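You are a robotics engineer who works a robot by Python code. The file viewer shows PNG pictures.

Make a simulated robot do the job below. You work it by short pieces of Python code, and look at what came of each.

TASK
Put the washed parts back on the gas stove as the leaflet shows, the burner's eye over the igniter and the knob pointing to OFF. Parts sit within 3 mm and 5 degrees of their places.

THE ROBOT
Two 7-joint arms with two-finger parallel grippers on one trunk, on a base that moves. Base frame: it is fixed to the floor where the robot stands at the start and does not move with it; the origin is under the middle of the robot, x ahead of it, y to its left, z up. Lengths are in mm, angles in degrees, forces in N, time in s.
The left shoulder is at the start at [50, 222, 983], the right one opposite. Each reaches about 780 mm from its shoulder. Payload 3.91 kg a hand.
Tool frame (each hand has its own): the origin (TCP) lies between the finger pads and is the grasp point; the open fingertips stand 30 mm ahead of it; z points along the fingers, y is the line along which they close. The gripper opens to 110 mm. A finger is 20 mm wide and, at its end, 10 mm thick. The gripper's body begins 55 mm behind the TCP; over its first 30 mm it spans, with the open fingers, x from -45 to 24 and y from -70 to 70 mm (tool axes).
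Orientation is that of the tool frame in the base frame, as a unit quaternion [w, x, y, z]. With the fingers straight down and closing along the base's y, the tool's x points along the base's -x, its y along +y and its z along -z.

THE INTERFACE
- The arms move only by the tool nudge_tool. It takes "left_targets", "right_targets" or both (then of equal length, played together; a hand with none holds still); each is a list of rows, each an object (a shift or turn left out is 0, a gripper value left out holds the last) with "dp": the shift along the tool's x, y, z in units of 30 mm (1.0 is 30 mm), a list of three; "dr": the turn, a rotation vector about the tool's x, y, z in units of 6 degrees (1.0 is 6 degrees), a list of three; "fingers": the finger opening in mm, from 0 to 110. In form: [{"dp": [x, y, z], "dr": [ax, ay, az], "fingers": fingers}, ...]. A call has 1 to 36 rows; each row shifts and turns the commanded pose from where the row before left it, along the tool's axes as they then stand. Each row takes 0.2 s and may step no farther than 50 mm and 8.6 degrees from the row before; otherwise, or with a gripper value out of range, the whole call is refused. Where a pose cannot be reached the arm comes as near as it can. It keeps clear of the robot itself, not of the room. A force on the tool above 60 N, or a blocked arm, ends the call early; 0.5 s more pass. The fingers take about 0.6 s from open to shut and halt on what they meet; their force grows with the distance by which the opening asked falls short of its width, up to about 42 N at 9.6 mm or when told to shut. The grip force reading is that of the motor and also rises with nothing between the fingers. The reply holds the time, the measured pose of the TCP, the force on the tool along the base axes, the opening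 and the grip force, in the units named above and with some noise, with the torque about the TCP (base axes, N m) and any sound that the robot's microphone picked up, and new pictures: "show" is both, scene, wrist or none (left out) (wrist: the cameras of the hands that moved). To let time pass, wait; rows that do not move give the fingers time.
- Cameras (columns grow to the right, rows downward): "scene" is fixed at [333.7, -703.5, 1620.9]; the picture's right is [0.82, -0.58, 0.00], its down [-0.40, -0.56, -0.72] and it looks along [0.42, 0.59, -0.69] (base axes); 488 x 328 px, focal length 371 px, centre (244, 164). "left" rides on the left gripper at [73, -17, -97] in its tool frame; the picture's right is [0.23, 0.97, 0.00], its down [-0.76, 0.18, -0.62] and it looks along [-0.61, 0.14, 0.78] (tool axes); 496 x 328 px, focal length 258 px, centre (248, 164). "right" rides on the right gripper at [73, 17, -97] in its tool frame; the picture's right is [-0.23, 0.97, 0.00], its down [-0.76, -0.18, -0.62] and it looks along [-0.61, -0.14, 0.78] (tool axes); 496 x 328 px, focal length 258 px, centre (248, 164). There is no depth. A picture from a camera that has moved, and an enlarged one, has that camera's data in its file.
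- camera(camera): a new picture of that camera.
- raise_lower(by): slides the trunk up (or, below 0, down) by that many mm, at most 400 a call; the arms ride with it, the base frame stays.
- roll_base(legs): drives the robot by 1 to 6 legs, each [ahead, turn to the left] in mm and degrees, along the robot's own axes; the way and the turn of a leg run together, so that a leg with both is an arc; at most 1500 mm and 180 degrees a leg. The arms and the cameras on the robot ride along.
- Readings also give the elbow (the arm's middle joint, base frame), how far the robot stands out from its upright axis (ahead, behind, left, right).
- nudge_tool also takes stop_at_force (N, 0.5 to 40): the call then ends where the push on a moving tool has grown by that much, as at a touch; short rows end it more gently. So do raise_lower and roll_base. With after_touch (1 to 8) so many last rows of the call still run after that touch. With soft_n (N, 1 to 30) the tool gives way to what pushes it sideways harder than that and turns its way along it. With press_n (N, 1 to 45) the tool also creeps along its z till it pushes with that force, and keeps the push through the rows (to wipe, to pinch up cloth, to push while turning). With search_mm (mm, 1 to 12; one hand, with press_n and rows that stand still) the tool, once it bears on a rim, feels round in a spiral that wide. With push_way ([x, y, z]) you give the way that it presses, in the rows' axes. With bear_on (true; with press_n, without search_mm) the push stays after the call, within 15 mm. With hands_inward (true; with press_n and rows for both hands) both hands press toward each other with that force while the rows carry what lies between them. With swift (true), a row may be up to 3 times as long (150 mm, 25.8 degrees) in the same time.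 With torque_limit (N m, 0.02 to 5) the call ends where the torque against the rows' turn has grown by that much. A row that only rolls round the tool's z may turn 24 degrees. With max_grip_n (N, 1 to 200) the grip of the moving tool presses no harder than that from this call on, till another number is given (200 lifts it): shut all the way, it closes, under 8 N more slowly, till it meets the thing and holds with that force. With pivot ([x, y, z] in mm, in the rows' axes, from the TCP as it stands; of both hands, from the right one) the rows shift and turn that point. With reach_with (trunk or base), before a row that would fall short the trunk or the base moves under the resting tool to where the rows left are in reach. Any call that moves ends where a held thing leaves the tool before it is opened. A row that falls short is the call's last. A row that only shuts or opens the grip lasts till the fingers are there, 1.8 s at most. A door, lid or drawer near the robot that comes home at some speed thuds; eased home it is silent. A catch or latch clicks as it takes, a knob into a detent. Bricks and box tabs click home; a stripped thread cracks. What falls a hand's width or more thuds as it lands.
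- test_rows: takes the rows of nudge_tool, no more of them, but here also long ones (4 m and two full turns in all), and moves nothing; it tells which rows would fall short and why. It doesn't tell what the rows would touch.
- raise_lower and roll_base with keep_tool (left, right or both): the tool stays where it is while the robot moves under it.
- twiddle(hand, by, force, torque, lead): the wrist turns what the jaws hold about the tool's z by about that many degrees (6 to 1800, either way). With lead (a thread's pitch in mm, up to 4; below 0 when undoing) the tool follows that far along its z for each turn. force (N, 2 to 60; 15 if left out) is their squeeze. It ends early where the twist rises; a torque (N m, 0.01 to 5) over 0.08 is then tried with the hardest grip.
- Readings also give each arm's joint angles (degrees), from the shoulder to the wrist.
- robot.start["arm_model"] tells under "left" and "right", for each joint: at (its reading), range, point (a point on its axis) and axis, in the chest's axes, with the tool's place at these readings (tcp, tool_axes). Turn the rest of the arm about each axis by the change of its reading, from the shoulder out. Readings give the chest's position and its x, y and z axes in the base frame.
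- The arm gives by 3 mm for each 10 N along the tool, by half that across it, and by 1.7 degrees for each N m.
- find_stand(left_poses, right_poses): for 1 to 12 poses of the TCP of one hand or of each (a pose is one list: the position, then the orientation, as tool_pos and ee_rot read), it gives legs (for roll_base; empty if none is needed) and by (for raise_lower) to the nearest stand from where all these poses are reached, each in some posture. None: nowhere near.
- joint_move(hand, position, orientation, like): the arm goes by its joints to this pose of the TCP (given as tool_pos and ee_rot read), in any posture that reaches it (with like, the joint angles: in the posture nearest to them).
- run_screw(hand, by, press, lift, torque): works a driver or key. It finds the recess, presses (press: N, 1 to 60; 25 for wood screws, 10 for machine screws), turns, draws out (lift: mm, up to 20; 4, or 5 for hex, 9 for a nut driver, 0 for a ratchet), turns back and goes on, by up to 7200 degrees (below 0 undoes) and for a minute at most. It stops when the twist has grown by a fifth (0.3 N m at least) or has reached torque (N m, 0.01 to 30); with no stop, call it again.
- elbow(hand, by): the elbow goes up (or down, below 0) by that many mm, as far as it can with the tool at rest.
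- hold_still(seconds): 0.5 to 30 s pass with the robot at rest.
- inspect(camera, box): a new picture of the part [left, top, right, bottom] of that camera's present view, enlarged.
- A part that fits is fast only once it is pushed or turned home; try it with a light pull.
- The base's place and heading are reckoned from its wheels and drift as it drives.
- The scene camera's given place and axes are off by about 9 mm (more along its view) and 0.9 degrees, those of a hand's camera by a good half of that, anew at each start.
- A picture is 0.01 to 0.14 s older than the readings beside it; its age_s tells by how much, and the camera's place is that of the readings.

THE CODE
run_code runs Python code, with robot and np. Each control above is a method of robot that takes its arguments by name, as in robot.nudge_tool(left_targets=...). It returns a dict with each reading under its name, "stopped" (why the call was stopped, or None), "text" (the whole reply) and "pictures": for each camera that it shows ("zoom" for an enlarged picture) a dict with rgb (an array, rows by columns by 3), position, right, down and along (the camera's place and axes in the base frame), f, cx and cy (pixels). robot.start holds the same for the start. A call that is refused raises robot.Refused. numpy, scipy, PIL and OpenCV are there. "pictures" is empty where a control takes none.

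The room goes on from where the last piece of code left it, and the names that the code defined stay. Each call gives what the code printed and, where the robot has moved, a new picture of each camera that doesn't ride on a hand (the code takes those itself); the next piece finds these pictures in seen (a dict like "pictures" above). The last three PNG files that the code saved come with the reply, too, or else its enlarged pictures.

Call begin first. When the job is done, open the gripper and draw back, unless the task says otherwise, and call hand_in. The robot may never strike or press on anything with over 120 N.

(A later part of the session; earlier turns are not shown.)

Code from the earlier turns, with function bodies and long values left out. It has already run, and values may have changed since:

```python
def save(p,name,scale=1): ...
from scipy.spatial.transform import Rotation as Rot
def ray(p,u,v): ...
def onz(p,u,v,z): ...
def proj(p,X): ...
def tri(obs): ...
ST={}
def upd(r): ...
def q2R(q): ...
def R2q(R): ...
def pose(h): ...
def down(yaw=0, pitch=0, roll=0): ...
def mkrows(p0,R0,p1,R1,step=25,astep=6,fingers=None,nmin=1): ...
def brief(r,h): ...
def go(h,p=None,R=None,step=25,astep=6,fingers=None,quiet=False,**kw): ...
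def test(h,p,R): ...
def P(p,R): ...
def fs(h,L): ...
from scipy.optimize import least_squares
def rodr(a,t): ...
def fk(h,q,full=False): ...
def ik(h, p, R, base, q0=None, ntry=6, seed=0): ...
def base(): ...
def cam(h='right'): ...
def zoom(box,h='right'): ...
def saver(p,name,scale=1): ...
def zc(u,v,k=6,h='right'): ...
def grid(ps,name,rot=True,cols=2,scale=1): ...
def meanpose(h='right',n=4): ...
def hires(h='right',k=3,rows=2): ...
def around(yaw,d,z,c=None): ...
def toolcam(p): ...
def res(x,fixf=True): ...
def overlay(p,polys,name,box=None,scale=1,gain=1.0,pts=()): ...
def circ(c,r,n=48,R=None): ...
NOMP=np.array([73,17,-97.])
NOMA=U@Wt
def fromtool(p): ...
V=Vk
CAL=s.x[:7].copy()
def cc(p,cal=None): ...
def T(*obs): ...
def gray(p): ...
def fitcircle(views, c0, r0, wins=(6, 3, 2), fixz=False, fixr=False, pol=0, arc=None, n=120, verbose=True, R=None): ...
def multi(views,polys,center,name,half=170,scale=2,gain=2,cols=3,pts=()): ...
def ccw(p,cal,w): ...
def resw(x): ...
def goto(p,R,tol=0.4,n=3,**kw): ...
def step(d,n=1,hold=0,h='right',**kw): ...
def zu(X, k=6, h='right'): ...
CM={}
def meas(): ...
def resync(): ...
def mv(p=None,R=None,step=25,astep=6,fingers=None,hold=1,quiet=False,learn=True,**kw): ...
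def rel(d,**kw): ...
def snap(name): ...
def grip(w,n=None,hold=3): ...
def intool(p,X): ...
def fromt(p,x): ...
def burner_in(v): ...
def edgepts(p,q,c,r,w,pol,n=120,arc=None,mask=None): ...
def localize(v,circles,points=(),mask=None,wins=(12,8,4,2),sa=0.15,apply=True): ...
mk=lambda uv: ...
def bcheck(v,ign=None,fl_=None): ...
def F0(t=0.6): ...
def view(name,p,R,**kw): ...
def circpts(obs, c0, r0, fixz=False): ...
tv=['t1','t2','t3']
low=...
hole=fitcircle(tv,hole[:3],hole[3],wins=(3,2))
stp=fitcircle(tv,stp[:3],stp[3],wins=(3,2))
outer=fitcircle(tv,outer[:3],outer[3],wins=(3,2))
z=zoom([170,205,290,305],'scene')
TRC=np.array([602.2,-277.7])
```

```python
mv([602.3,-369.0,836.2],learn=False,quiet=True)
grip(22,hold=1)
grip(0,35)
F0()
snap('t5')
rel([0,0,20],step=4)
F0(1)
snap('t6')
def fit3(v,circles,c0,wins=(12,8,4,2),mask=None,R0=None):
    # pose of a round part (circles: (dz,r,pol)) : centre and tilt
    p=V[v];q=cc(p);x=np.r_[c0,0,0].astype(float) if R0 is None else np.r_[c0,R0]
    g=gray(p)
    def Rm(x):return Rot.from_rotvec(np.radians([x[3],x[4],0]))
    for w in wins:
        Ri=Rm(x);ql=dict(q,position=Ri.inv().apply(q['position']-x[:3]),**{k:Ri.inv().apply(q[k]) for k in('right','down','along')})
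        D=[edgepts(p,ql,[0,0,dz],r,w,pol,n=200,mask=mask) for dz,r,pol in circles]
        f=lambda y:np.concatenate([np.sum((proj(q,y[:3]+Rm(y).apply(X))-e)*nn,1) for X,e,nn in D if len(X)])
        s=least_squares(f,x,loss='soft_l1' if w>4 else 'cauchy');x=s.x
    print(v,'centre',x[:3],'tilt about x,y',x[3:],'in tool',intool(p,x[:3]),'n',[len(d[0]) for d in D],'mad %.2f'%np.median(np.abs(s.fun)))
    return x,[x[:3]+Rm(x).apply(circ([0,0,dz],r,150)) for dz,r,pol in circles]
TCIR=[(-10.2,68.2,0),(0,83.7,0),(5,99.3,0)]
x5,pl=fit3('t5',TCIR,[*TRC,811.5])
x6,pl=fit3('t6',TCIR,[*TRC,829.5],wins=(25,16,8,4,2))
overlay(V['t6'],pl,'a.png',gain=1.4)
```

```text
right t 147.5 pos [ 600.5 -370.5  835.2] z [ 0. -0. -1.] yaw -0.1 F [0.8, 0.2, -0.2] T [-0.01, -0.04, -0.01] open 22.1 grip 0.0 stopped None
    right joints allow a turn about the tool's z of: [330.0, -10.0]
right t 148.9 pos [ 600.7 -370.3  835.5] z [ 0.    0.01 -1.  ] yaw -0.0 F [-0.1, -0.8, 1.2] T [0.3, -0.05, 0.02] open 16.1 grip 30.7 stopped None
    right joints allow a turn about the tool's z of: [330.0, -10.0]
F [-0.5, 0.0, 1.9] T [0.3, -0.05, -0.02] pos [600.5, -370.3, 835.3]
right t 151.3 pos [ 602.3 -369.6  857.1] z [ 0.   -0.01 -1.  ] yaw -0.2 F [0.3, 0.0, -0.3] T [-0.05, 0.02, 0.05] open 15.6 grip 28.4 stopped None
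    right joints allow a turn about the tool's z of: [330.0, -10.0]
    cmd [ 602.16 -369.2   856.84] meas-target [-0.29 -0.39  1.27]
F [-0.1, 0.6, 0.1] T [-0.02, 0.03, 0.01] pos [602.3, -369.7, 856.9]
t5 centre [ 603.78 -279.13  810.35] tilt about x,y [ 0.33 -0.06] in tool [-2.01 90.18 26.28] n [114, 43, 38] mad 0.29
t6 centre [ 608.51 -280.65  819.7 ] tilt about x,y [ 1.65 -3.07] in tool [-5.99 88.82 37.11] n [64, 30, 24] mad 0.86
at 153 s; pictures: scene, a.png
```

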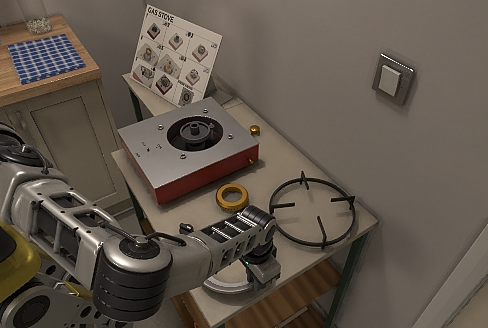

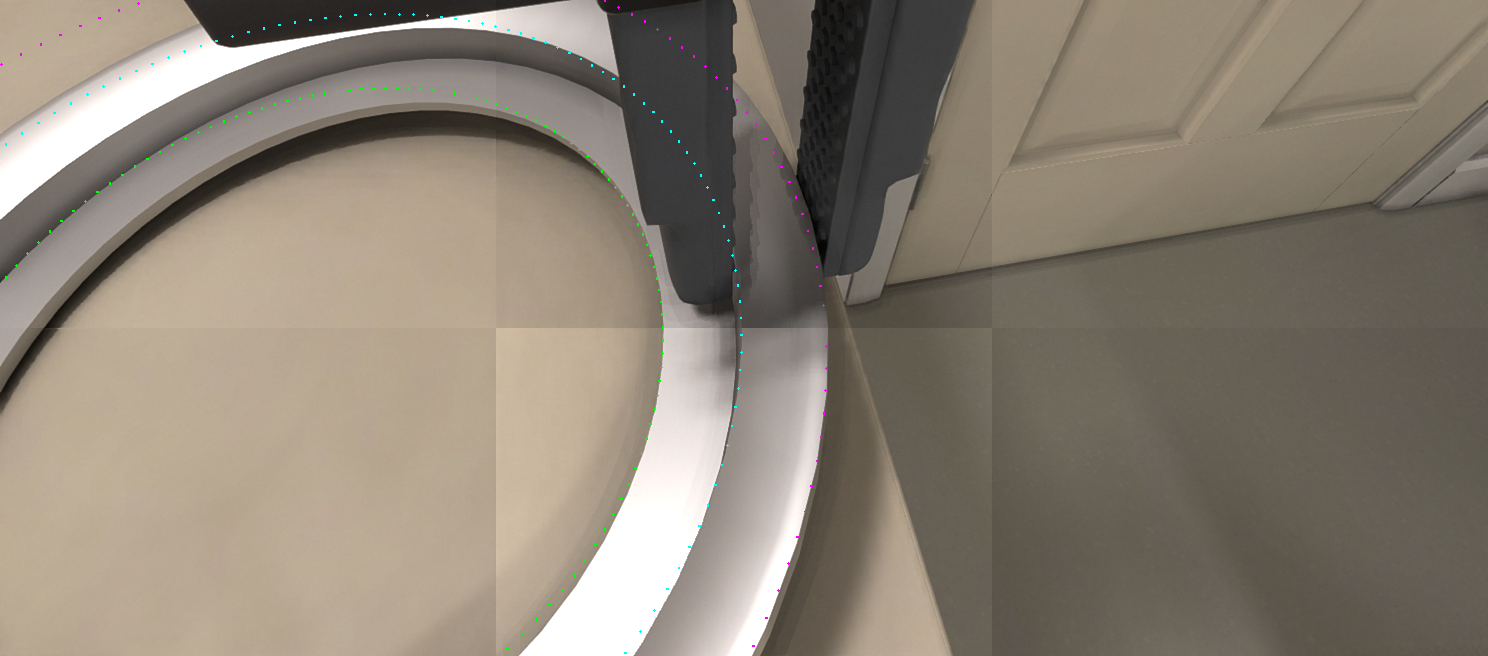

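```python
x6,pl=fit3('t6',TCIR,[TRC[0],TRC[1]-2,820],R0=[-6.5,0],wins=(16,8,4,2))
overlay(V['t6'],pl,'a.png',gain=1.4)
rel([0,0,14],step=3);F0(1)
snap('t7')
x7,pl=fit3('t7',TCIR,x6[:3]+[0,0,9],R0=x6[3:]-[2.5,0],wins=(25,16,8,4,2))
overlay(V['t7'],pl,'b.png',gain=1.4)
save(zoom([170,205,290,305],'scene'),'c.png',2)
```

```text
t6 centre [ 604.6 -279.4  819.6] tilt about x,y [-7.06 -0.35] in tool [-2.08 90.06 37.2 ] n [94, 57, 48] mad 0.36
right t 154.1 pos [ 603.  -370.   869.2] z [ 0.   -0.01 -1.  ] yaw -0.2 F [0.1, 1.1, -0.6] T [-0.04, 0.01, 0.0] open 15.8 grip 27.7 stopped None
    right joints allow a turn about the tool's z of: [330.0, -10.0]
    cmd [ 602.21 -369.55  870.4 ] meas-target [ 0.16 -1.05 -1.31]
F [0.1, -0.1, -0.4] T [0.02, 0.01, -0.02] pos [602.9, -370.0, 869.0]
t7 centre [ 605.13 -280.86  824.88] tilt about x,y [-11.39  -0.61] in tool [-2.43 89.22 44.74] n [106, 57, 53] mad 0.48
at 156 s; pictures: scene, a.png, b.png, c.png
```

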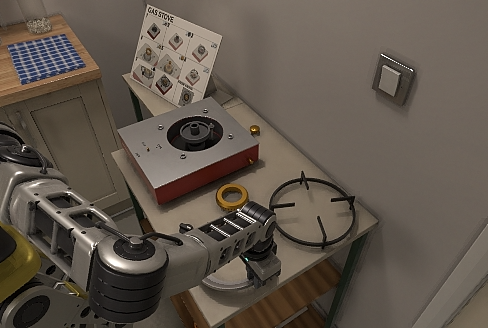

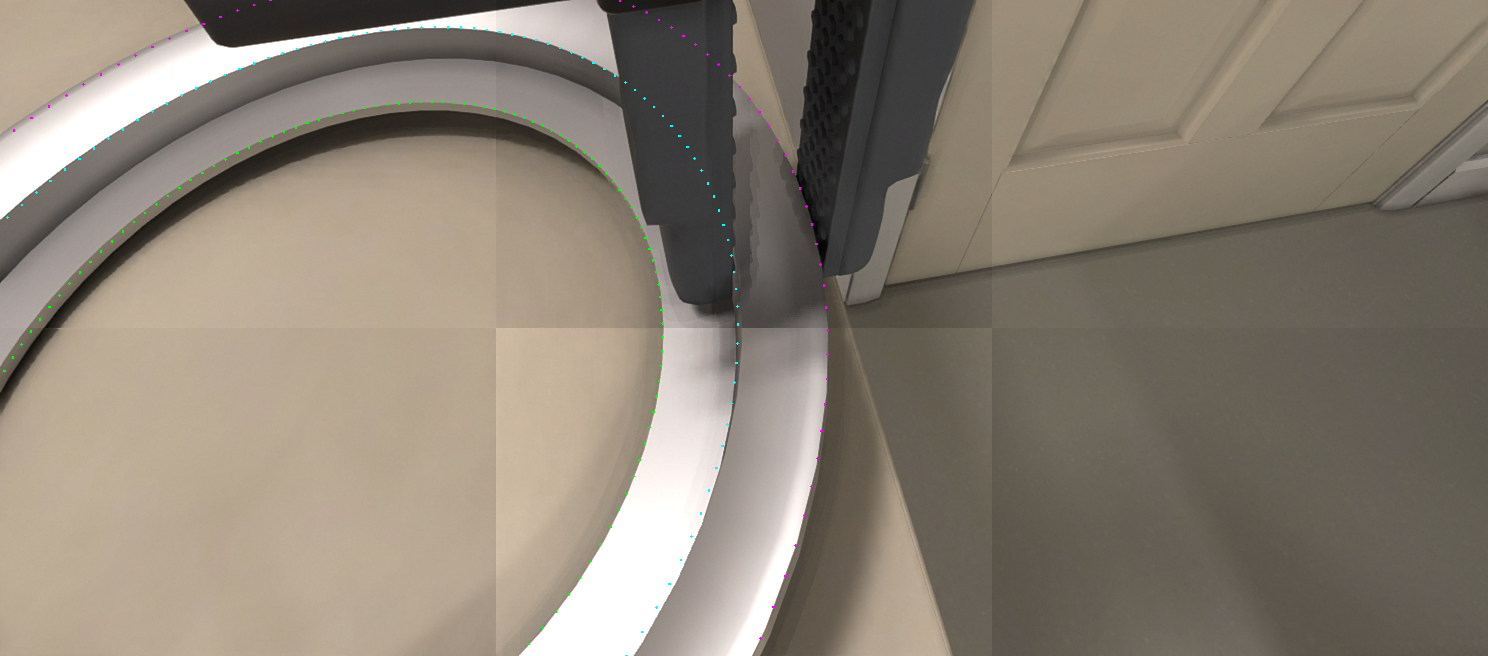

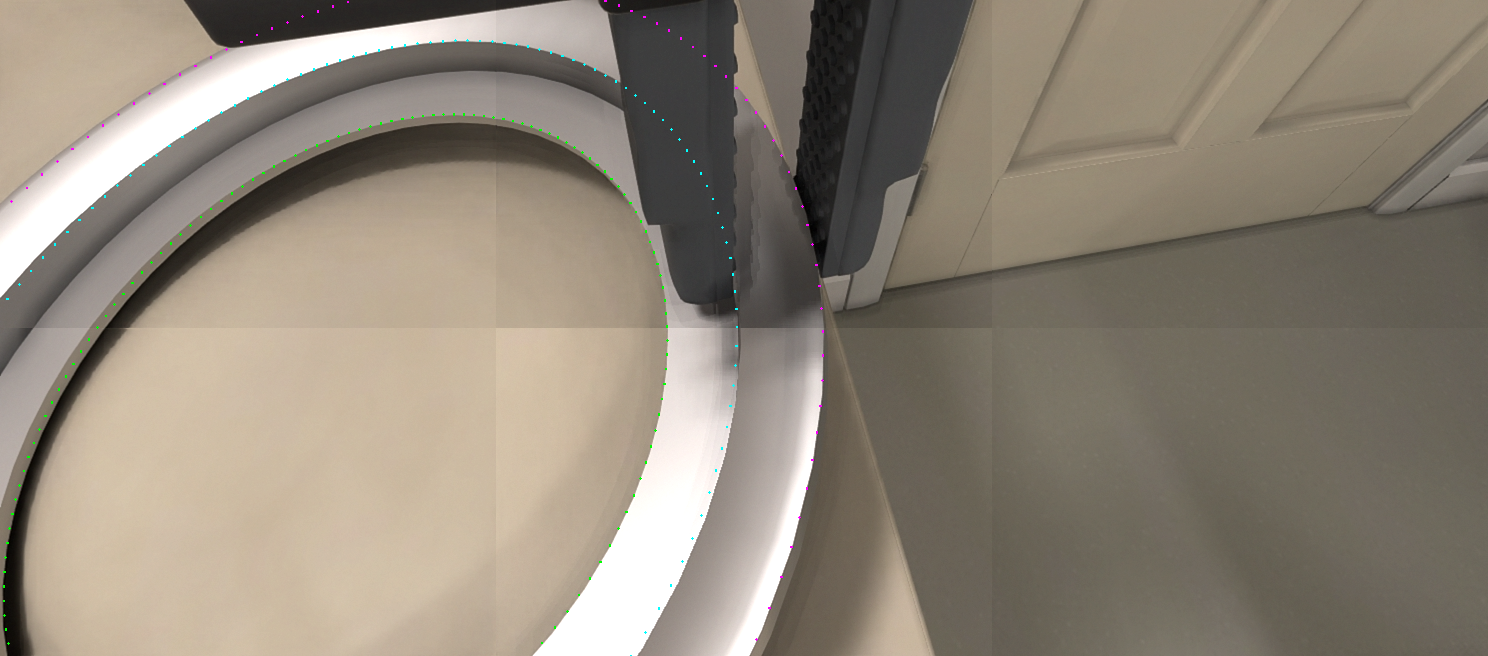

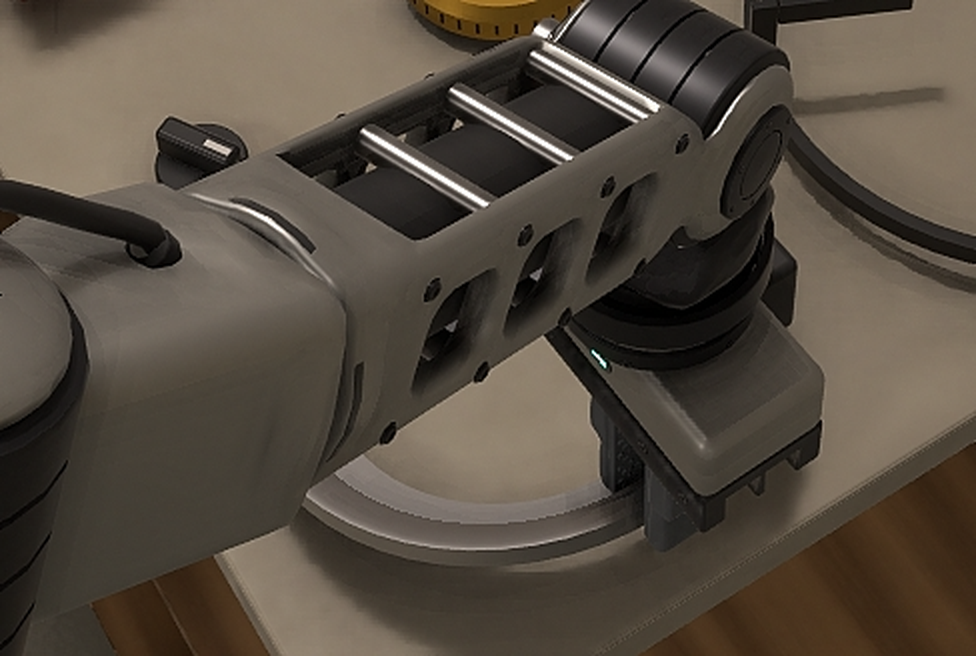

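```python
rel([0,0,10],step=2.5);F0(2)
snap('t8')
x8,pl=fit3('t8',TCIR,x7[:3]+[0,0,7],R0=x7[3:]-[2,0],wins=(25,16,8,4,2))
overlay(V['t8'],pl,'a.png',gain=1.4)
p=V['t8'];z=zu(fromt(p,[8,0,25]),6);save(z,'b.png',2)
save(zoom([215,255,295,309],'scene'),'c.png',2)
```

```text
right t 156.7 pos [ 603.1 -370.4  879.2] z [ 0. -0. -1.] yaw -0.2 F [0.2, 0.4, 0.9] T [-0.04, -0.05, 0.0] open 15.4 grip 26.8 stopped None
    right joints allow a turn about the tool's z of: [330.0, -10.0]
    cmd [ 602.31 -369.83  879.99] meas-target [ 0.41 -1.15 -1.64]
F [1.3, 0.0, 0.0] T [0.02, -0.01, 0.0] pos [603.1, -370.4, 879.3]
t8 centre [ 605.7  -282.17  828.63] tilt about x,y [-13.97  -0.6 ] in tool [-2.79 88.31 50.39] n [114, 68, 51] mad 0.54
at 159 s; pictures: scene, a.png, b.png, c.png
```

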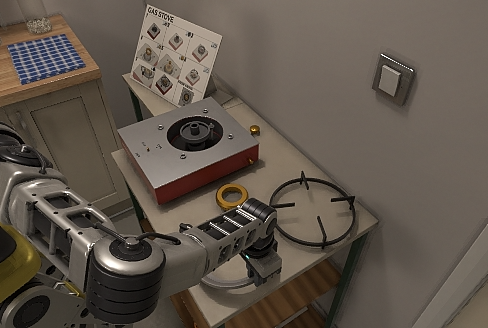

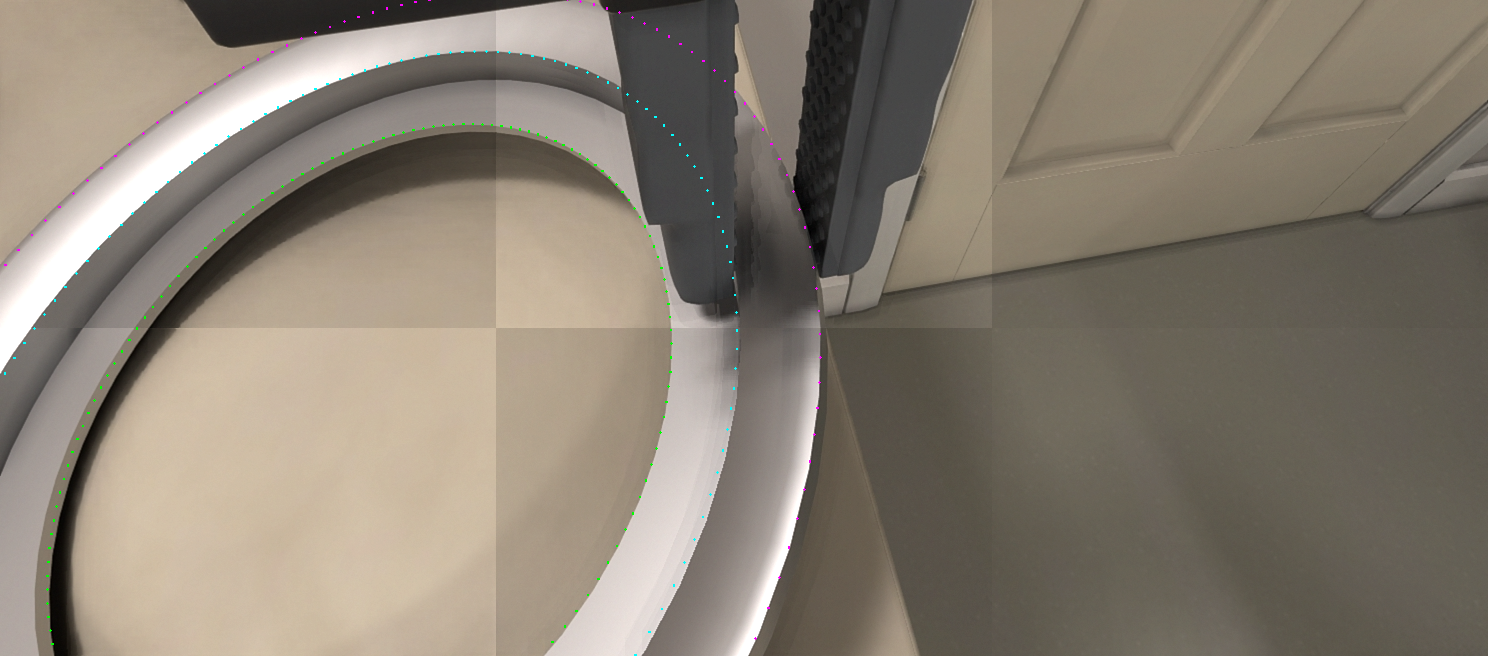

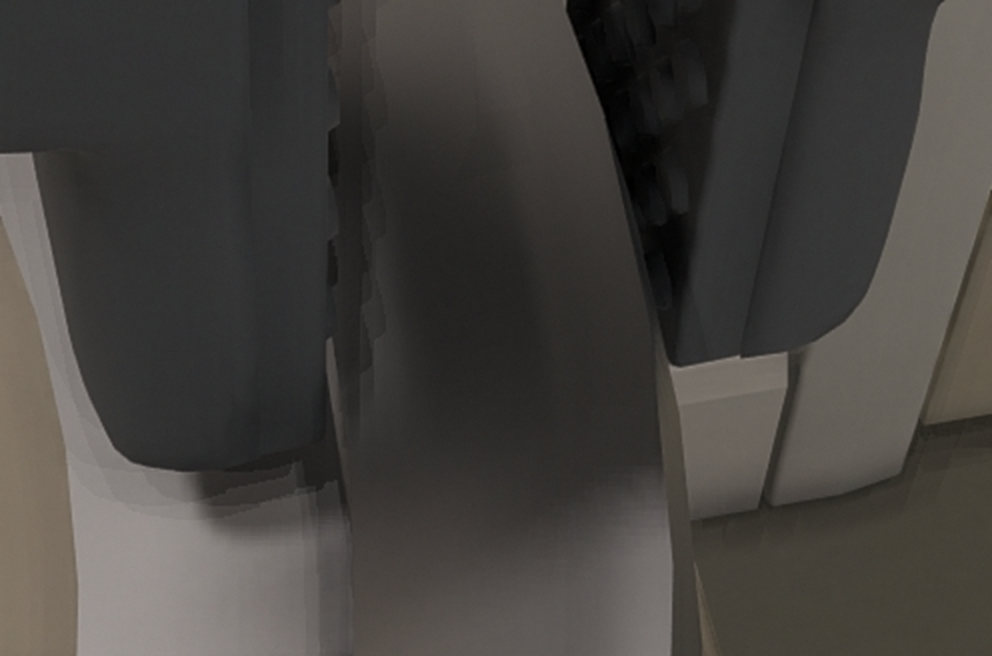

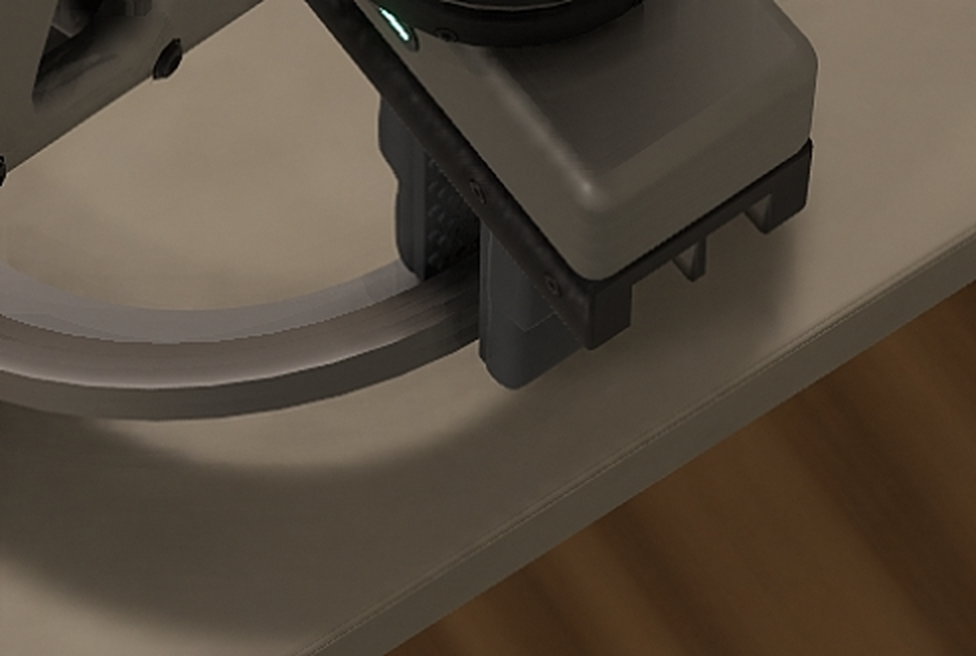

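```python
r=mv([602.3,-369.3,838],step=2.5,stop_at_force=8,learn=False);F0()
snap('t9');x9,pl=fit3('t9',TCIR,[*TRC,811.5],wins=(25,16,8,4,2))
overlay(V['t9'],pl,'a.png',gain=1.4)
```

```text
right t 163.0 pos [ 602.4 -370.6  837.7] z [ 0.    0.01 -1.  ] yaw -0.1 F [-0.6, -1.3, 1.5] T [0.32, -0.03, 0.01] open 16.1 grip 30.4 stopped None
    right joints allow a turn about the tool's z of: [330.0, -10.0]
    cmd [ 602.3 -369.3  838. ] meas-target [-0.02 -0.73 -0.11]
F [0.6, -0.5, 1.3] T [0.26, 0.02, 0.01] pos [602.5, -370.5, 837.8]
t9 centre [ 604.28 -279.09  810.39] tilt about x,y [-1.48  1.87] in tool [-1.81 90.36 28.27] n [96, 18, 29] mad 0.44
at 164 s; pictures: scene, a.png
```

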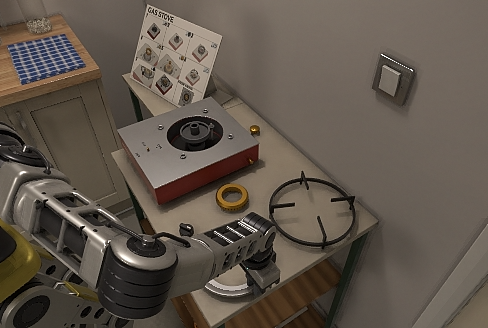

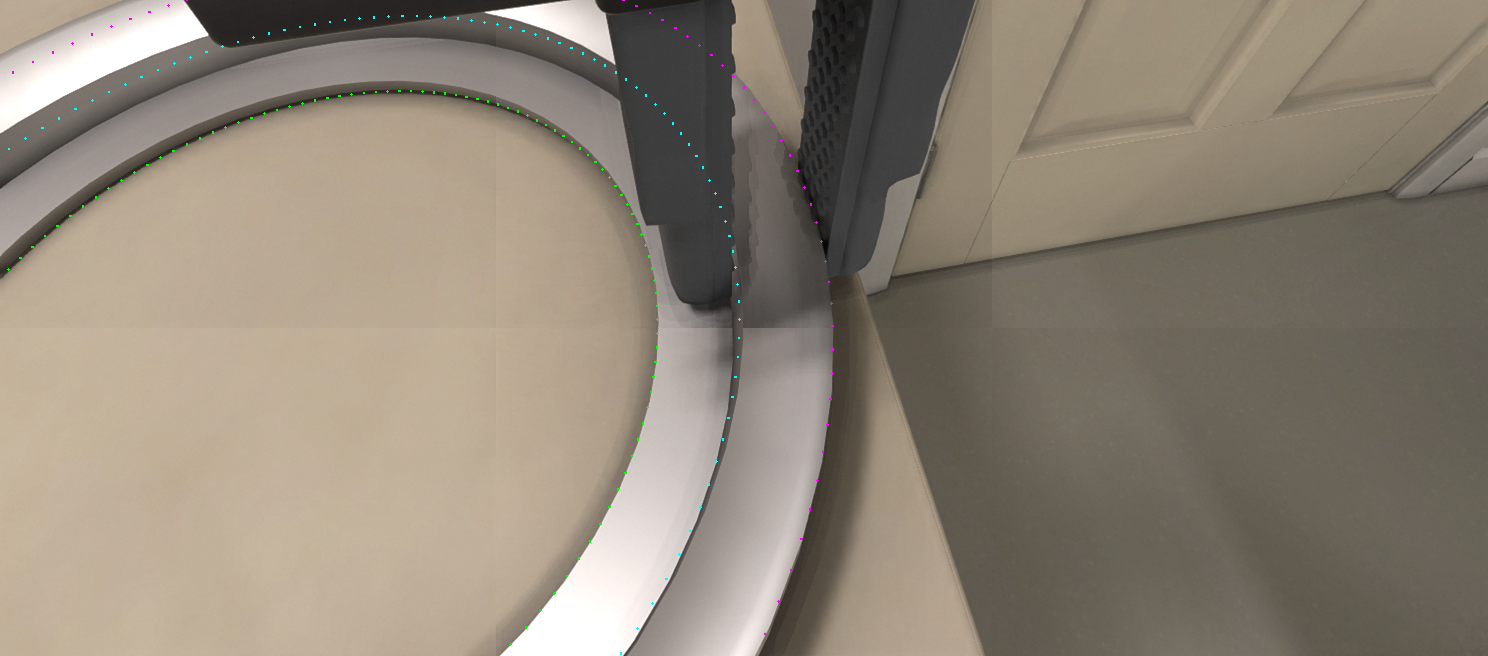

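```python
rel([0,0,-2],learn=False,quiet=True)
grip(26,hold=1)
rel([0,0,8],quiet=True)
snap('t10');x10,pl=fit3('t10',TCIR,[603.5,-279,811],wins=(12,8,4,2))
TRC=np.array([602.8,-278.8])
mv([TRC[0],TRC[1]-93.3,840],down(0,0,7),step=2,astep=2)
r=mv([TRC[0],TRC[1]-93.3,826],step=0.7,stop_at_force=2.5,learn=False);F0()
snap('t11');x11,pl=fit3('t11',TCIR,[603.5,-279,811],wins=(12,8,4,2))
overlay(V['t11'],pl,'a.png',gain=1.4)
```

```text
right t 165.5 pos [ 602.9 -369.6  835.8] z [ 0.  0. -1.] yaw -0.2 F [0.2, -0.8, 0.7] T [-0.02, 0.01, -0.03] open 26.4 grip 0.1 stopped None
    right joints allow a turn about the tool's z of: [330.0, -10.0]
t10 centre [ 604.75 -279.    811.1 ] tilt about x,y [0.42 0.19] in tool [-2.04 89.82 33.14] n [100, 75, 46] mad 0.48
right t 167.9 pos [ 603.4 -372.6  841.7] z [ 0.    0.13 -0.99] yaw -0.1 F [-0.2, -0.2, 0.5] T [0.03, 0.0, -0.01] open 26.4 grip 0.0 stopped None
    right joints allow a turn about the tool's z of: [340.0, 0.0]
    cmd [ 602.8  -372.25  840.24] meas-target [-0.01 -0.62  0.96]
RESYNC [ 0.94 -1.86  7.26]
right t 171.4 pos [ 603.9 -373.4  833.3] z [ 0.    0.12 -0.99] yaw -0.1 F [0.3, -0.5, -0.2] T [0.01, 0.0, -0.05] open 26.4 grip 0.0 stopped stopped in row 15 (right hand): the force on the tool changed by as much as was asked; the commanded pose now lies on the row's line, as far along as the tool got
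    right joints allow a turn about the tool's z of: [340.0, 0.0] | stopped in row 15 (right hand): the force on the tool changed by as much as was asked; the commanded pose now lies on the row's line, as far along as the tool got
    cmd [ 603.74 -373.96  833.26] meas-target [ 0.94 -1.86  7.26]
F [0.0, 0.3, -0.8] T [0.03, -0.01, -0.01] pos [604.0, -372.9, 833.1]
t11 centre [ 605.18 -279.63  811.45] tilt about x,y [0.23 0.  ] in tool [-1.26 90.92 33.32] n [102, 57, 39] mad 0.39
at 172 s; pictures: scene, a.png
```

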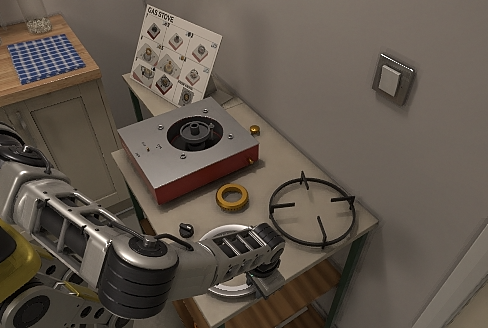

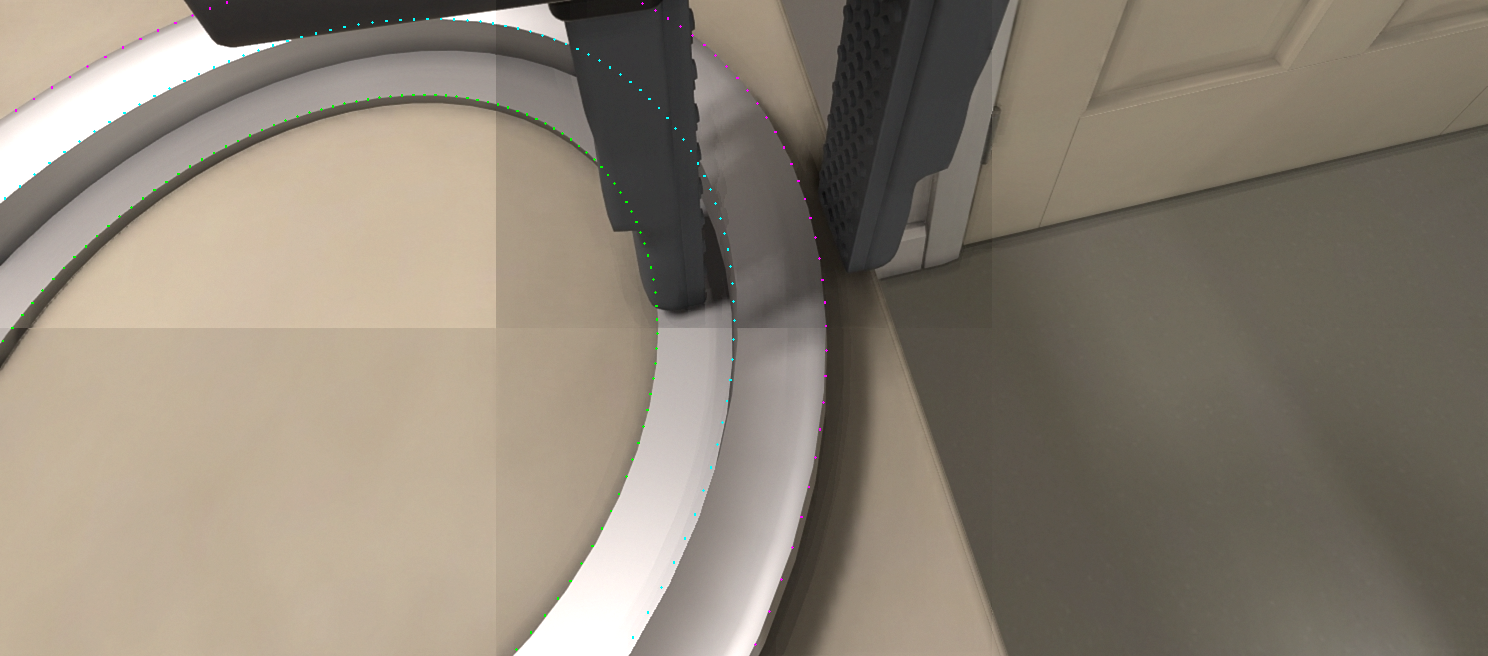

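```python
rel([0.8,0,-1.3],learn=False,quiet=True);F0()
grip(20,hold=1)
grip(0,35);F0(1)
snap('t12');x12,pl=fit3('t12',TCIR,x11[:3],wins=(12,8,4,2))
rel([0,0,14],step=3);F0(1.5)
snap('t13');x13,pl=fit3('t13',TCIR,x11[:3]+[0,0,10],R0=[-2,0],wins=(30,20,12,8,4,2))
overlay(V['t13'],pl,'a.png',gain=1.4)
```

```text
F [0.4, 0.0, 2.5] T [-0.04, -0.02, -0.02] pos [603.8, -373.0, 832.9]
right t 174.3 pos [ 603.7 -373.3  832.8] z [ 0.    0.12 -0.99] yaw -0.1 F [0.2, -0.7, 2.4] T [-0.05, -0.04, -0.05] open 20.3 grip 0.5 stopped None
    right joints allow a turn about the tool's z of: [340.0, 0.0]
right t 175.7 pos [ 602.1 -373.8  832.5] z [-0.    0.12 -0.99] yaw -0.1 F [-1.4, -1.8, 3.0] T [-0.03, -0.04, 0.01] open 15.8 grip 31.1 stopped None
    right joints allow a turn about the tool's z of: [340.0, 0.0]
F [-0.2, -0.7, 2.5] T [0.01, -0.03, 0.01] pos [602.2, -373.8, 832.5]
t12 centre [ 606.38 -280.14  811.24] tilt about x,y [0.33 0.03] in tool [-2.59 89.95 32.52] n [120, 51, 40] mad 0.35
right t 178.6 pos [ 604.1 -373.9  844.4] z [-0.    0.12 -0.99] yaw -0.1 F [-0.1, -0.4, -0.5] T [-0.03, -0.02, 0.01] open 15.5 grip 30.5 stopped None
    right joints allow a turn about the tool's z of: [340.0, 0.0]
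    cmd [ 603.79 -373.34  845.26] meas-target [-1.5   1.26 -1.4 ]
F [-0.2, 1.1, 0.3] T [0.03, 0.0, 0.01] pos [604.3, -373.6, 844.3]
t13 centre [ 606.43 -279.58  816.26] tilt about x,y [-4.18 -0.49] in tool [-2.97 89.11 40.16] n [114, 59, 50] mad 0.51
at 181 s; pictures: scene, a.png
```

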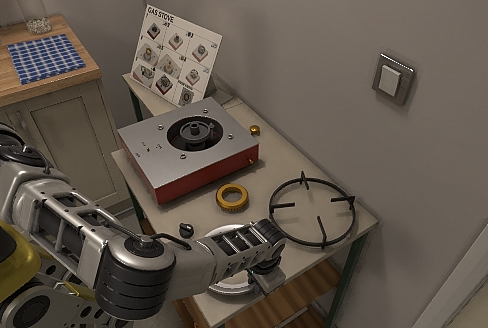

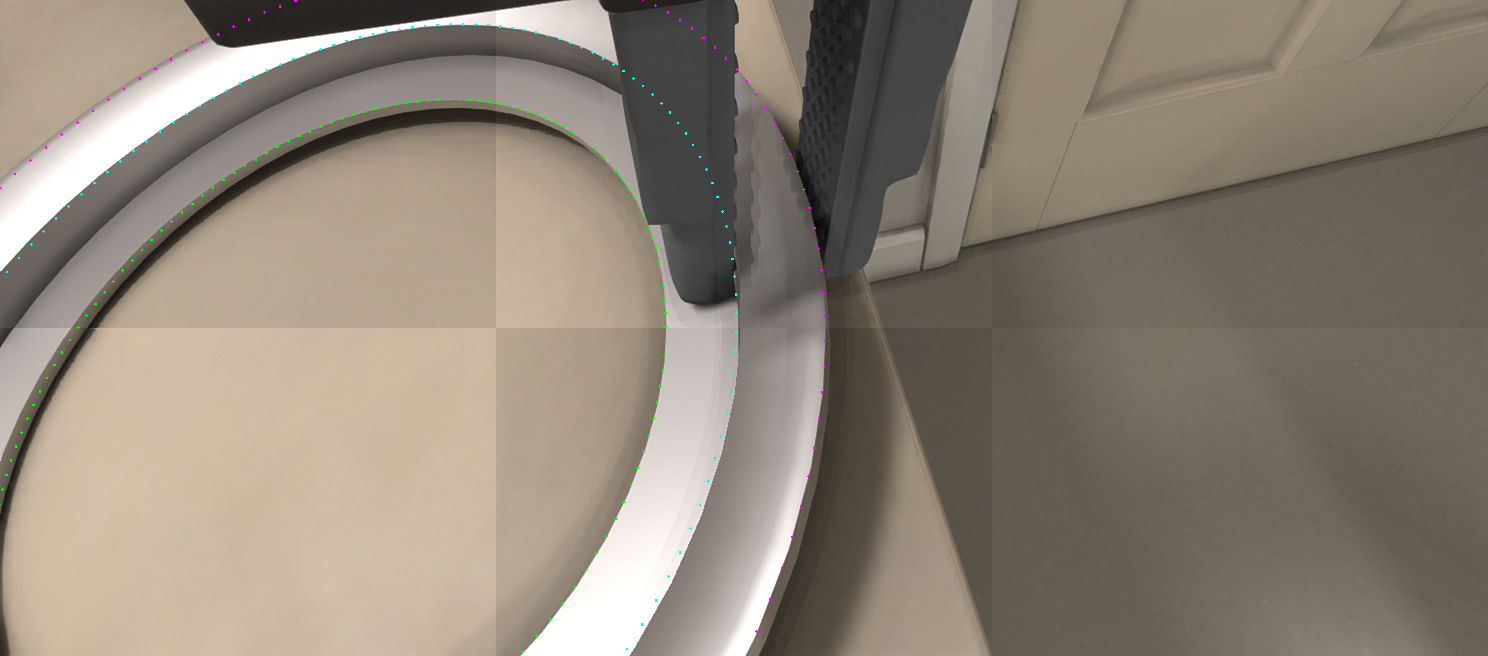

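```python
r=step([0,0,-9],n=1);print(r['time_s'],r['right_ft_force'],r['right_ft_torque'],r['right_grip_force'])
for i in range(3):F0(0.5)
resync()
mv([603.6,-373.6,833.6],step=1,learn=False,stop_at_force=5);F0()
grip(26,hold=1)
rel([0,0,40],step=8,quiet=True)
mv([570,-290,985],down(0),fingers=60,quiet=True);snap('t14')
x14,pl=fit3('t14',TCIR,[605,-279.5,811.5],wins=(12,8,4,2));overlay(V['t14'],pl,'a.png',gain=1.4)
for hd,c,z in((-36,[604,-279],836),(8.3,[734,131],920),(8.3,[734,131],985)):
  for cz in(1060,1120,1180):
    n=np.array([-np.sin(np.radians(hd)),np.cos(np.radians(hd))])
    a=ik('right',[*(c-91.3*n),z],down(hd),(161,47,hd,cz),q0=[72,92,-64,112,-86,98,-97],ntry=1)[0]
    b=ik('left',[*(c+91.3*n),z],down(hd),(161,47,hd,cz),q0=[100,60,-90,60,-80,98,-110],ntry=1)[0]
    print(hd,z,cz,a[:3],a[3],'|',b[:3],b[3])
```

```text
181.2 [-0.2, 0.2, 0.3] [0.14, 0.0, -0.06] 31.7
F [1.3, 0.4, 1.0] T [0.17, -0.04, -0.06] pos [602.2, -373.3, 837.4]
F [0.6, 0.0, 0.4] T [0.12, -0.04, -0.04] pos [602.3, -373.2, 837.4]
F [0.5, 0.7, 1.0] T [0.14, 0.02, -0.05] pos [602.3, -373.2, 837.4]
right t 183.9 pos [ 604.9 -373.9  831.9] z [-0.    0.13 -0.99] yaw 0.0 F [0.2, 1.2, 1.8] T [0.27, -0.06, 0.06] open 15.8 grip 31.5 stopped None
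    right joints allow a turn about the tool's z of: [340.0, 0.0]
    cmd [ 603.6 -373.6  833.6] meas-target [ 0.15  0.12 -1.59]
F [-0.4, 0.1, 0.7] T [0.21, -0.02, 0.09] pos [604.9, -374.0, 831.9]
right t 185.3 pos [ 605.8 -374.9  831.1] z [-0.    0.12 -0.99] yaw 0.1 F [0.7, -0.1, 1.2] T [0.01, -0.03, -0.02] open 25.6 grip 0.1 stopped None
    right joints allow a turn about the tool's z of: [340.0, 0.0]
t14 centre [ 605.41 -280.24  813.07] tilt about x,y [0.15 0.59] in tool [-34.78   9.46 171.26] n [186, 176, 106] mad 0.41
-36 836 1060 (np.float64(0.0), np.float64(31.6), array([  90.,   17.,  -97.,   64.,  -87.,   83., -133.])) [ 266. -388. 1058.] | (np.float64(0.0), np.float64(31.8), array([  90.,   16.,  -98.,   64.,  -86.,   83., -133.])) [ 605.   77. 1059.]
-36 836 1120 (np.float64(0.0), np.float64(35.8), array([  83.,   16.,  -96.,   61.,  -92.,   79., -134.])) [ 268. -382. 1080.] | (np.float64(0.0), np.float64(35.9), array([  83.,   15.,  -97.,   60.,  -92.,   79., -134.])) [ 600.   72. 1081.]
-36 836 1180 (np.float64(0.0), np.float64(35.3), array([  76.,   13.,  -96.,   55.,  -96.,   75., -137.])) [ 273. -368. 1105.] | (np.float64(0.0), np.float64(34.9), array([  76.,   12.,  -96.,   54.,  -96.,   74., -136.])) [ 588.   63. 1105.]
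8.3 920 1060 (np.float64(0.0), np.float64(24.5), array([  99.,   10.,  -98.,   50.,  -79.,   91., -141.])) [ 538. -158. 1103.] | (np.float64(0.0), np.float64(24.5), array([  99.,   11.,  -99.,   50.,  -79.,   90., -141.])) [ 463.  351. 1104.]
8.3 920 1120 (np.float64(0.0), np.float64(28.8), array([  92.,   11.,  -97.,   51.,  -85.,   86., -140.])) [ 541. -160. 1127.] | (np.float64(0.0), np.float64(28.9), array([  92.,   11.,  -97.,   51.,  -84.,   86., -140.])) [ 465.  355. 1128.]
8.3 920 1180 (np.float64(0.0), np.float64(31.0), array([  85.,   10.,  -95.,   49.,  -90.,   82., -141.])) [ 539. -155. 1151.] | (np.float64(0.0), np.float64(31.0), array([  85.,   10.,  -96.,   49.,  -89.,   82., -141.])) [ 466.  350. 1152.]
8.3 985 1060 (np.float64(0.0), np.float64(19.1), array([ 106.,    8., -100.,   44.,  -73.,   96., -144.])) [ 529. -145. 1140.] | (np.float64(0.0), np.float64(19.2), array([ 106.,    8., -100.,   45.,  -73.,   96., -144.])) [ 459.  337. 1140.]
8.3 985 1120 (np.float64(0.0), np.float64(24.1), array([ 100.,   10.,  -99.,   50.,  -78.,   91., -141.])) [ 537. -157. 1166.] | (np.float64(0.0), np.float64(24.2), array([ 100.,   10.,  -99.,   50.,  -78.,   91., -141.])) [ 463.  351. 1167.]
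8.3 985 1180 (np.float64(0.0), np.float64(28.5), array([  92.,   11.,  -97.,   51.,  -84.,   87., -140.])) [ 541. -160. 1190.] | (np.float64(0.0), np.float64(28.6), array([  93.,   11.,  -97.,   51.,  -84.,   86., -140.])) [ 465.  355. 1191.]
at 189 s; pictures: scene, a.png
```

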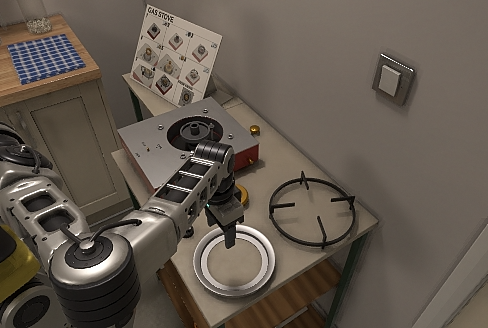

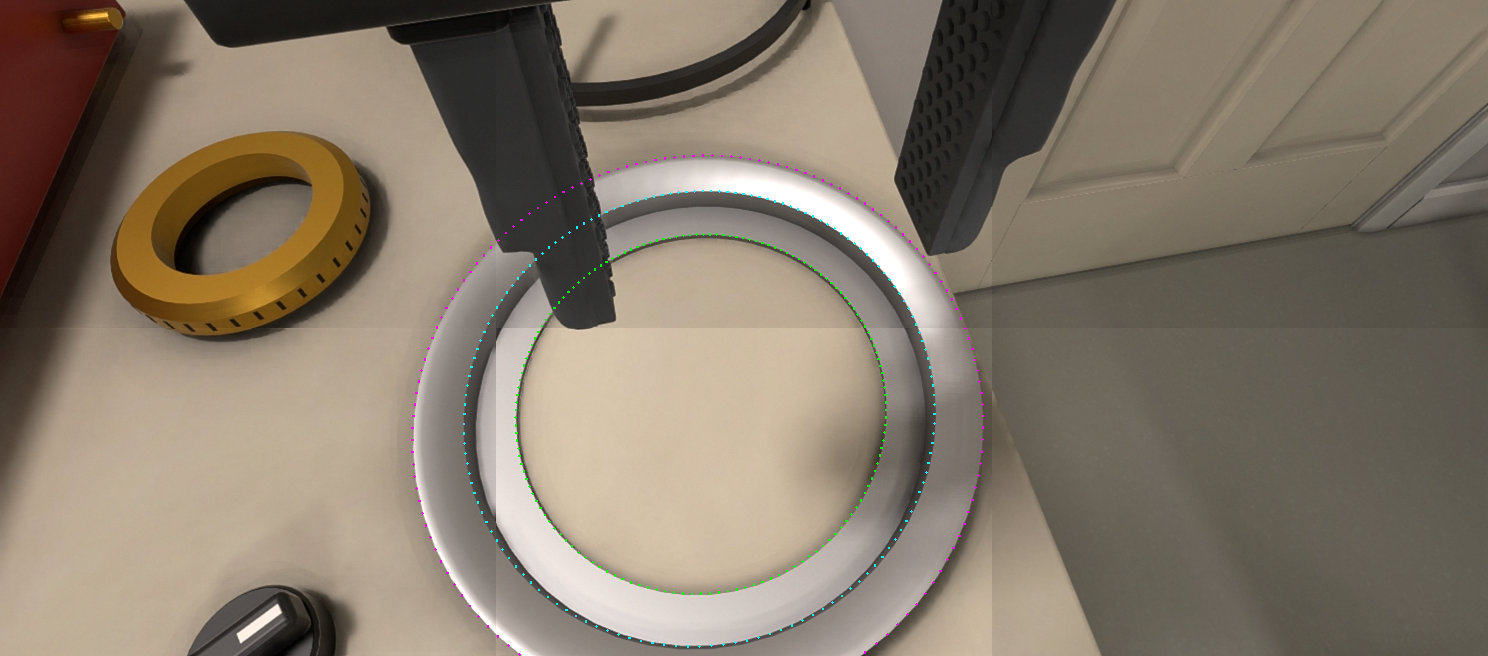

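```python
mv([620,-200,1020],down(10),quiet=True)
r=upd(robot.roll_base(legs=[[0,-55]]));print(r['text'])
r=upd(robot.raise_lower(by=-40,keep_tool='right'));print(base())
```

```text
time_s: 193.4
left_tool_pos: [538.1, -92.7, 1368.8]
left_ee_rot: [0.0, 0.326, 0.945, 0.0]
left_ft_force: [0.2, -0.4, 0.7]
left_ft_torque: [-0.03, 0.01, -0.01]
left_opening: 109.9
left_grip_force: 0.0
left_joint angles: [147.9, 19.5, -107.8, 65.4, -41.0, 115.4, -131.4]
left_elbow: [510.6, 162.1, 1423.1]
right_tool_pos: [204.5, -473.6, 1019.7]
right_ee_rot: [0.0, 0.398, 0.917, -0.002]
right_ft_force: [-0.4, 0.0, -0.5]
right_ft_torque: [0.0, -0.03, -0.04]
right_opening: 59.8
right_grip_force: 0.1
right_joint angles: [55.2, 82.0, -46.9, 115.5, -90.7, 99.8, -139.5]
right_elbow: [-74.8, -421.0, 1163.9]
trunk travel left (down, up): [-423.0, 59.0]
robot x, y, heading: [157.8, 47.9, -37.8]
stands out: [434.0, 293.0, 376.0, 579.0]
chest position: [158.9, 49.3, 1180.4]
chest axes: [[0.7877, -0.6161, 0.0], [0.6161, 0.7877, -0.0002], [0.0002, 0.0002, 1.0]]
(157.8, 47.9, -37.8, 1142.3)
at 195 s; pictures: scene
```

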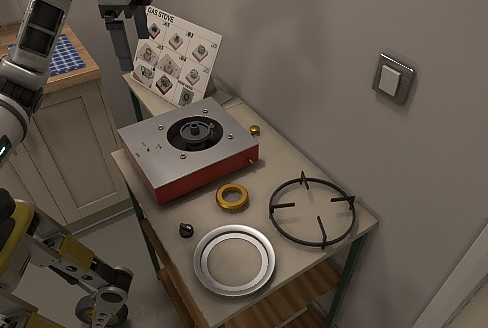

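```python
NOMAS={'right':NOMA,'left':np.array([NOMA[0]*[-1,1,-1],NOMA[1]*[1,-1,1],NOMA[2]*[1,-1,1]])}
NOMPS={'right':NOMP,'left':np.array([73,-17,-97.])}
CALS={'right':CAL,'left':np.zeros(7)}
GIV={'right':np.array([73.9,16.4,-98.5]),'left':np.array([73.,-17,-97.5])}
def cc(p,cal=None):
    h=p.get('hand','right');cal=CALS[h] if cal is None else cal
    q=dict(p);tp,tR=p['tool'];dR=Rot.from_rotvec(np.radians(cal[3:6]))
    q['position']=tp+tR.apply(NOMPS[h]+cal[:3]);sg=-1 if p.get('raw') else 1
    for i,k in enumerate(('right','down','along')):q[k]=tR.apply(dR.apply(NOMAS[h][i]))*(sg if i<2 else 1)
    return q
CH={'right':CM,'left':{}}
def meas(h='right'):
    p,R=pose(h)
    if h=='left':return p,R
    c=robot.camera(camera=h)['pictures'][h]
    return (p+np.array(c['position'])-R.apply(GIV[h]))/2,R
def resync(h='right'):
    c=CH[h];c['p'],c['R']=meas(h);c['n']=1;c['est']=c['p'].copy()
def mvn(tg,step=25,astep=6,fingers=None,hold=1,quiet=False,learn=True,**kw):
    # tg: {hand:(p,R)}
    tg={h:(CH[h]['p'].copy() if p is None else np.array(p,float),CH[h]['R'] if R is None else R) for h,(p,R) in tg.items()}
    n=max(len(mkrows(CH[h]['p'],CH[h]['R'],p,R,step,astep)) for h,(p,R) in tg.items())
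    rows={h:mkrows(CH[h]['p'],CH[h]['R'],p,R,step,astep,fingers,nmin=n)+[{'dp':[0,0,0]}]*hold for h,(p,R) in tg.items()}
    for i in range(0,n+hold,36):
        r=upd(robot.nudge_tool(**{h+'_targets':rows[h][i:i+36] for h in tg},**kw))
        if r['stopped']:break
    for h,(p,R) in tg.items():
        c=CH[h];m,Rm=meas(h);p0=c['p']
        if r['stopped'] or np.linalg.norm(m-p)>4.5:
            print('RESYNC',h,m-p);resync(h)
        else:
            c['p'],c['R']=p,R
            if learn and np.linalg.norm(p-p0)>1.5:
                c['n']+=1;g=max(0.25,1/c['n']);c['p']=p+g*(m-p);c['R']=R*Rot.from_rotvec(0.5*(R.inv()*Rm).as_rotvec())
            c['est']=(c['p']+m)/2
        if not quiet or r['stopped']: brief(r,h);print('    cmd',c['p'],'meas-target',m-p)
    return r
def mv(p=None,R=None,h='right',**kw):return mvn({h:(p,R)},**kw)
def rel(d,h='right',**kw):return mv(CH[h]['p']+np.array(d,float),h=h,**kw)
def rel2(d,**kw):return mvn({h:(CH[h]['p']+np.array(d,float),None) for h in CH},**kw)
def snap(name,h='right',wait=True):
    if wait:upd(robot.hold_still(seconds=0.5))
    V[name]=hires(h);V[name]['hand']=h;V[name]['tool']=(CH[h]['est'].copy(),pose(h)[1]);return V[name]
def brief(r,h):
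    p,R=pose(h);z=R.apply([0,0,1]);x=R.apply([-1,0,0])
    print(h,'t',ST['time_s'],'pos',p,'z',z.round(3),'yaw %.1f'%np.degrees(np.arctan2(x[1],x[0])),'F',ST[h+'_ft_force'],'T',ST[h+'_ft_torque'],'open',ST[h+'_opening'],'grip',ST[h+'_grip_force'],'stopped',r.get('stopped'))
    ex=[l for l in r['text'].split('\n') if not any(l.startswith(k) for k in ('time_s','left_','right_','trunk travel','robot x','stands out','chest ','right joints allow','left joints allow','stopped in'))]
    if ex: print('   ',' | '.join(ex))
resync('left');resync('right')
HD=-37.0
def uv_(hd):return np.array([np.cos(np.radians(hd)),np.sin(np.radians(hd)),0]),np.array([-np.sin(np.radians(hd)),np.cos(np.radians(hd)),0])
fw,lf=uv_(HD);TC=np.array([605.,-280,0])
pl_=TC-40*fw+30*lf+[0,0,990]
test('left',pl_,down(HD))
mv(pl_,down(HD),h='left');print(ST['left_joint angles'],ST['left_elbow'])
save(snap('l1','left'),'a.png')
```

```text
every row is in reach
left t 198.2 pos [ 588.9 -232.1  990.8] z [-0.  0. -1.] yaw -37.0 F [0.0, 1.2, -1.1] T [0.01, 0.02, 0.02] open 109.9 grip 0.0 stopped None
    cmd [ 590.   -232.03  990.4 ] meas-target [-2.21 -0.13  0.8 ]
[113.3, 9.5, -120.5, 72.2, -58.8, 74.6, -127.0] [573.4, 48.2, 1248.6]
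at 199 s; pictures: scene, a.png
```

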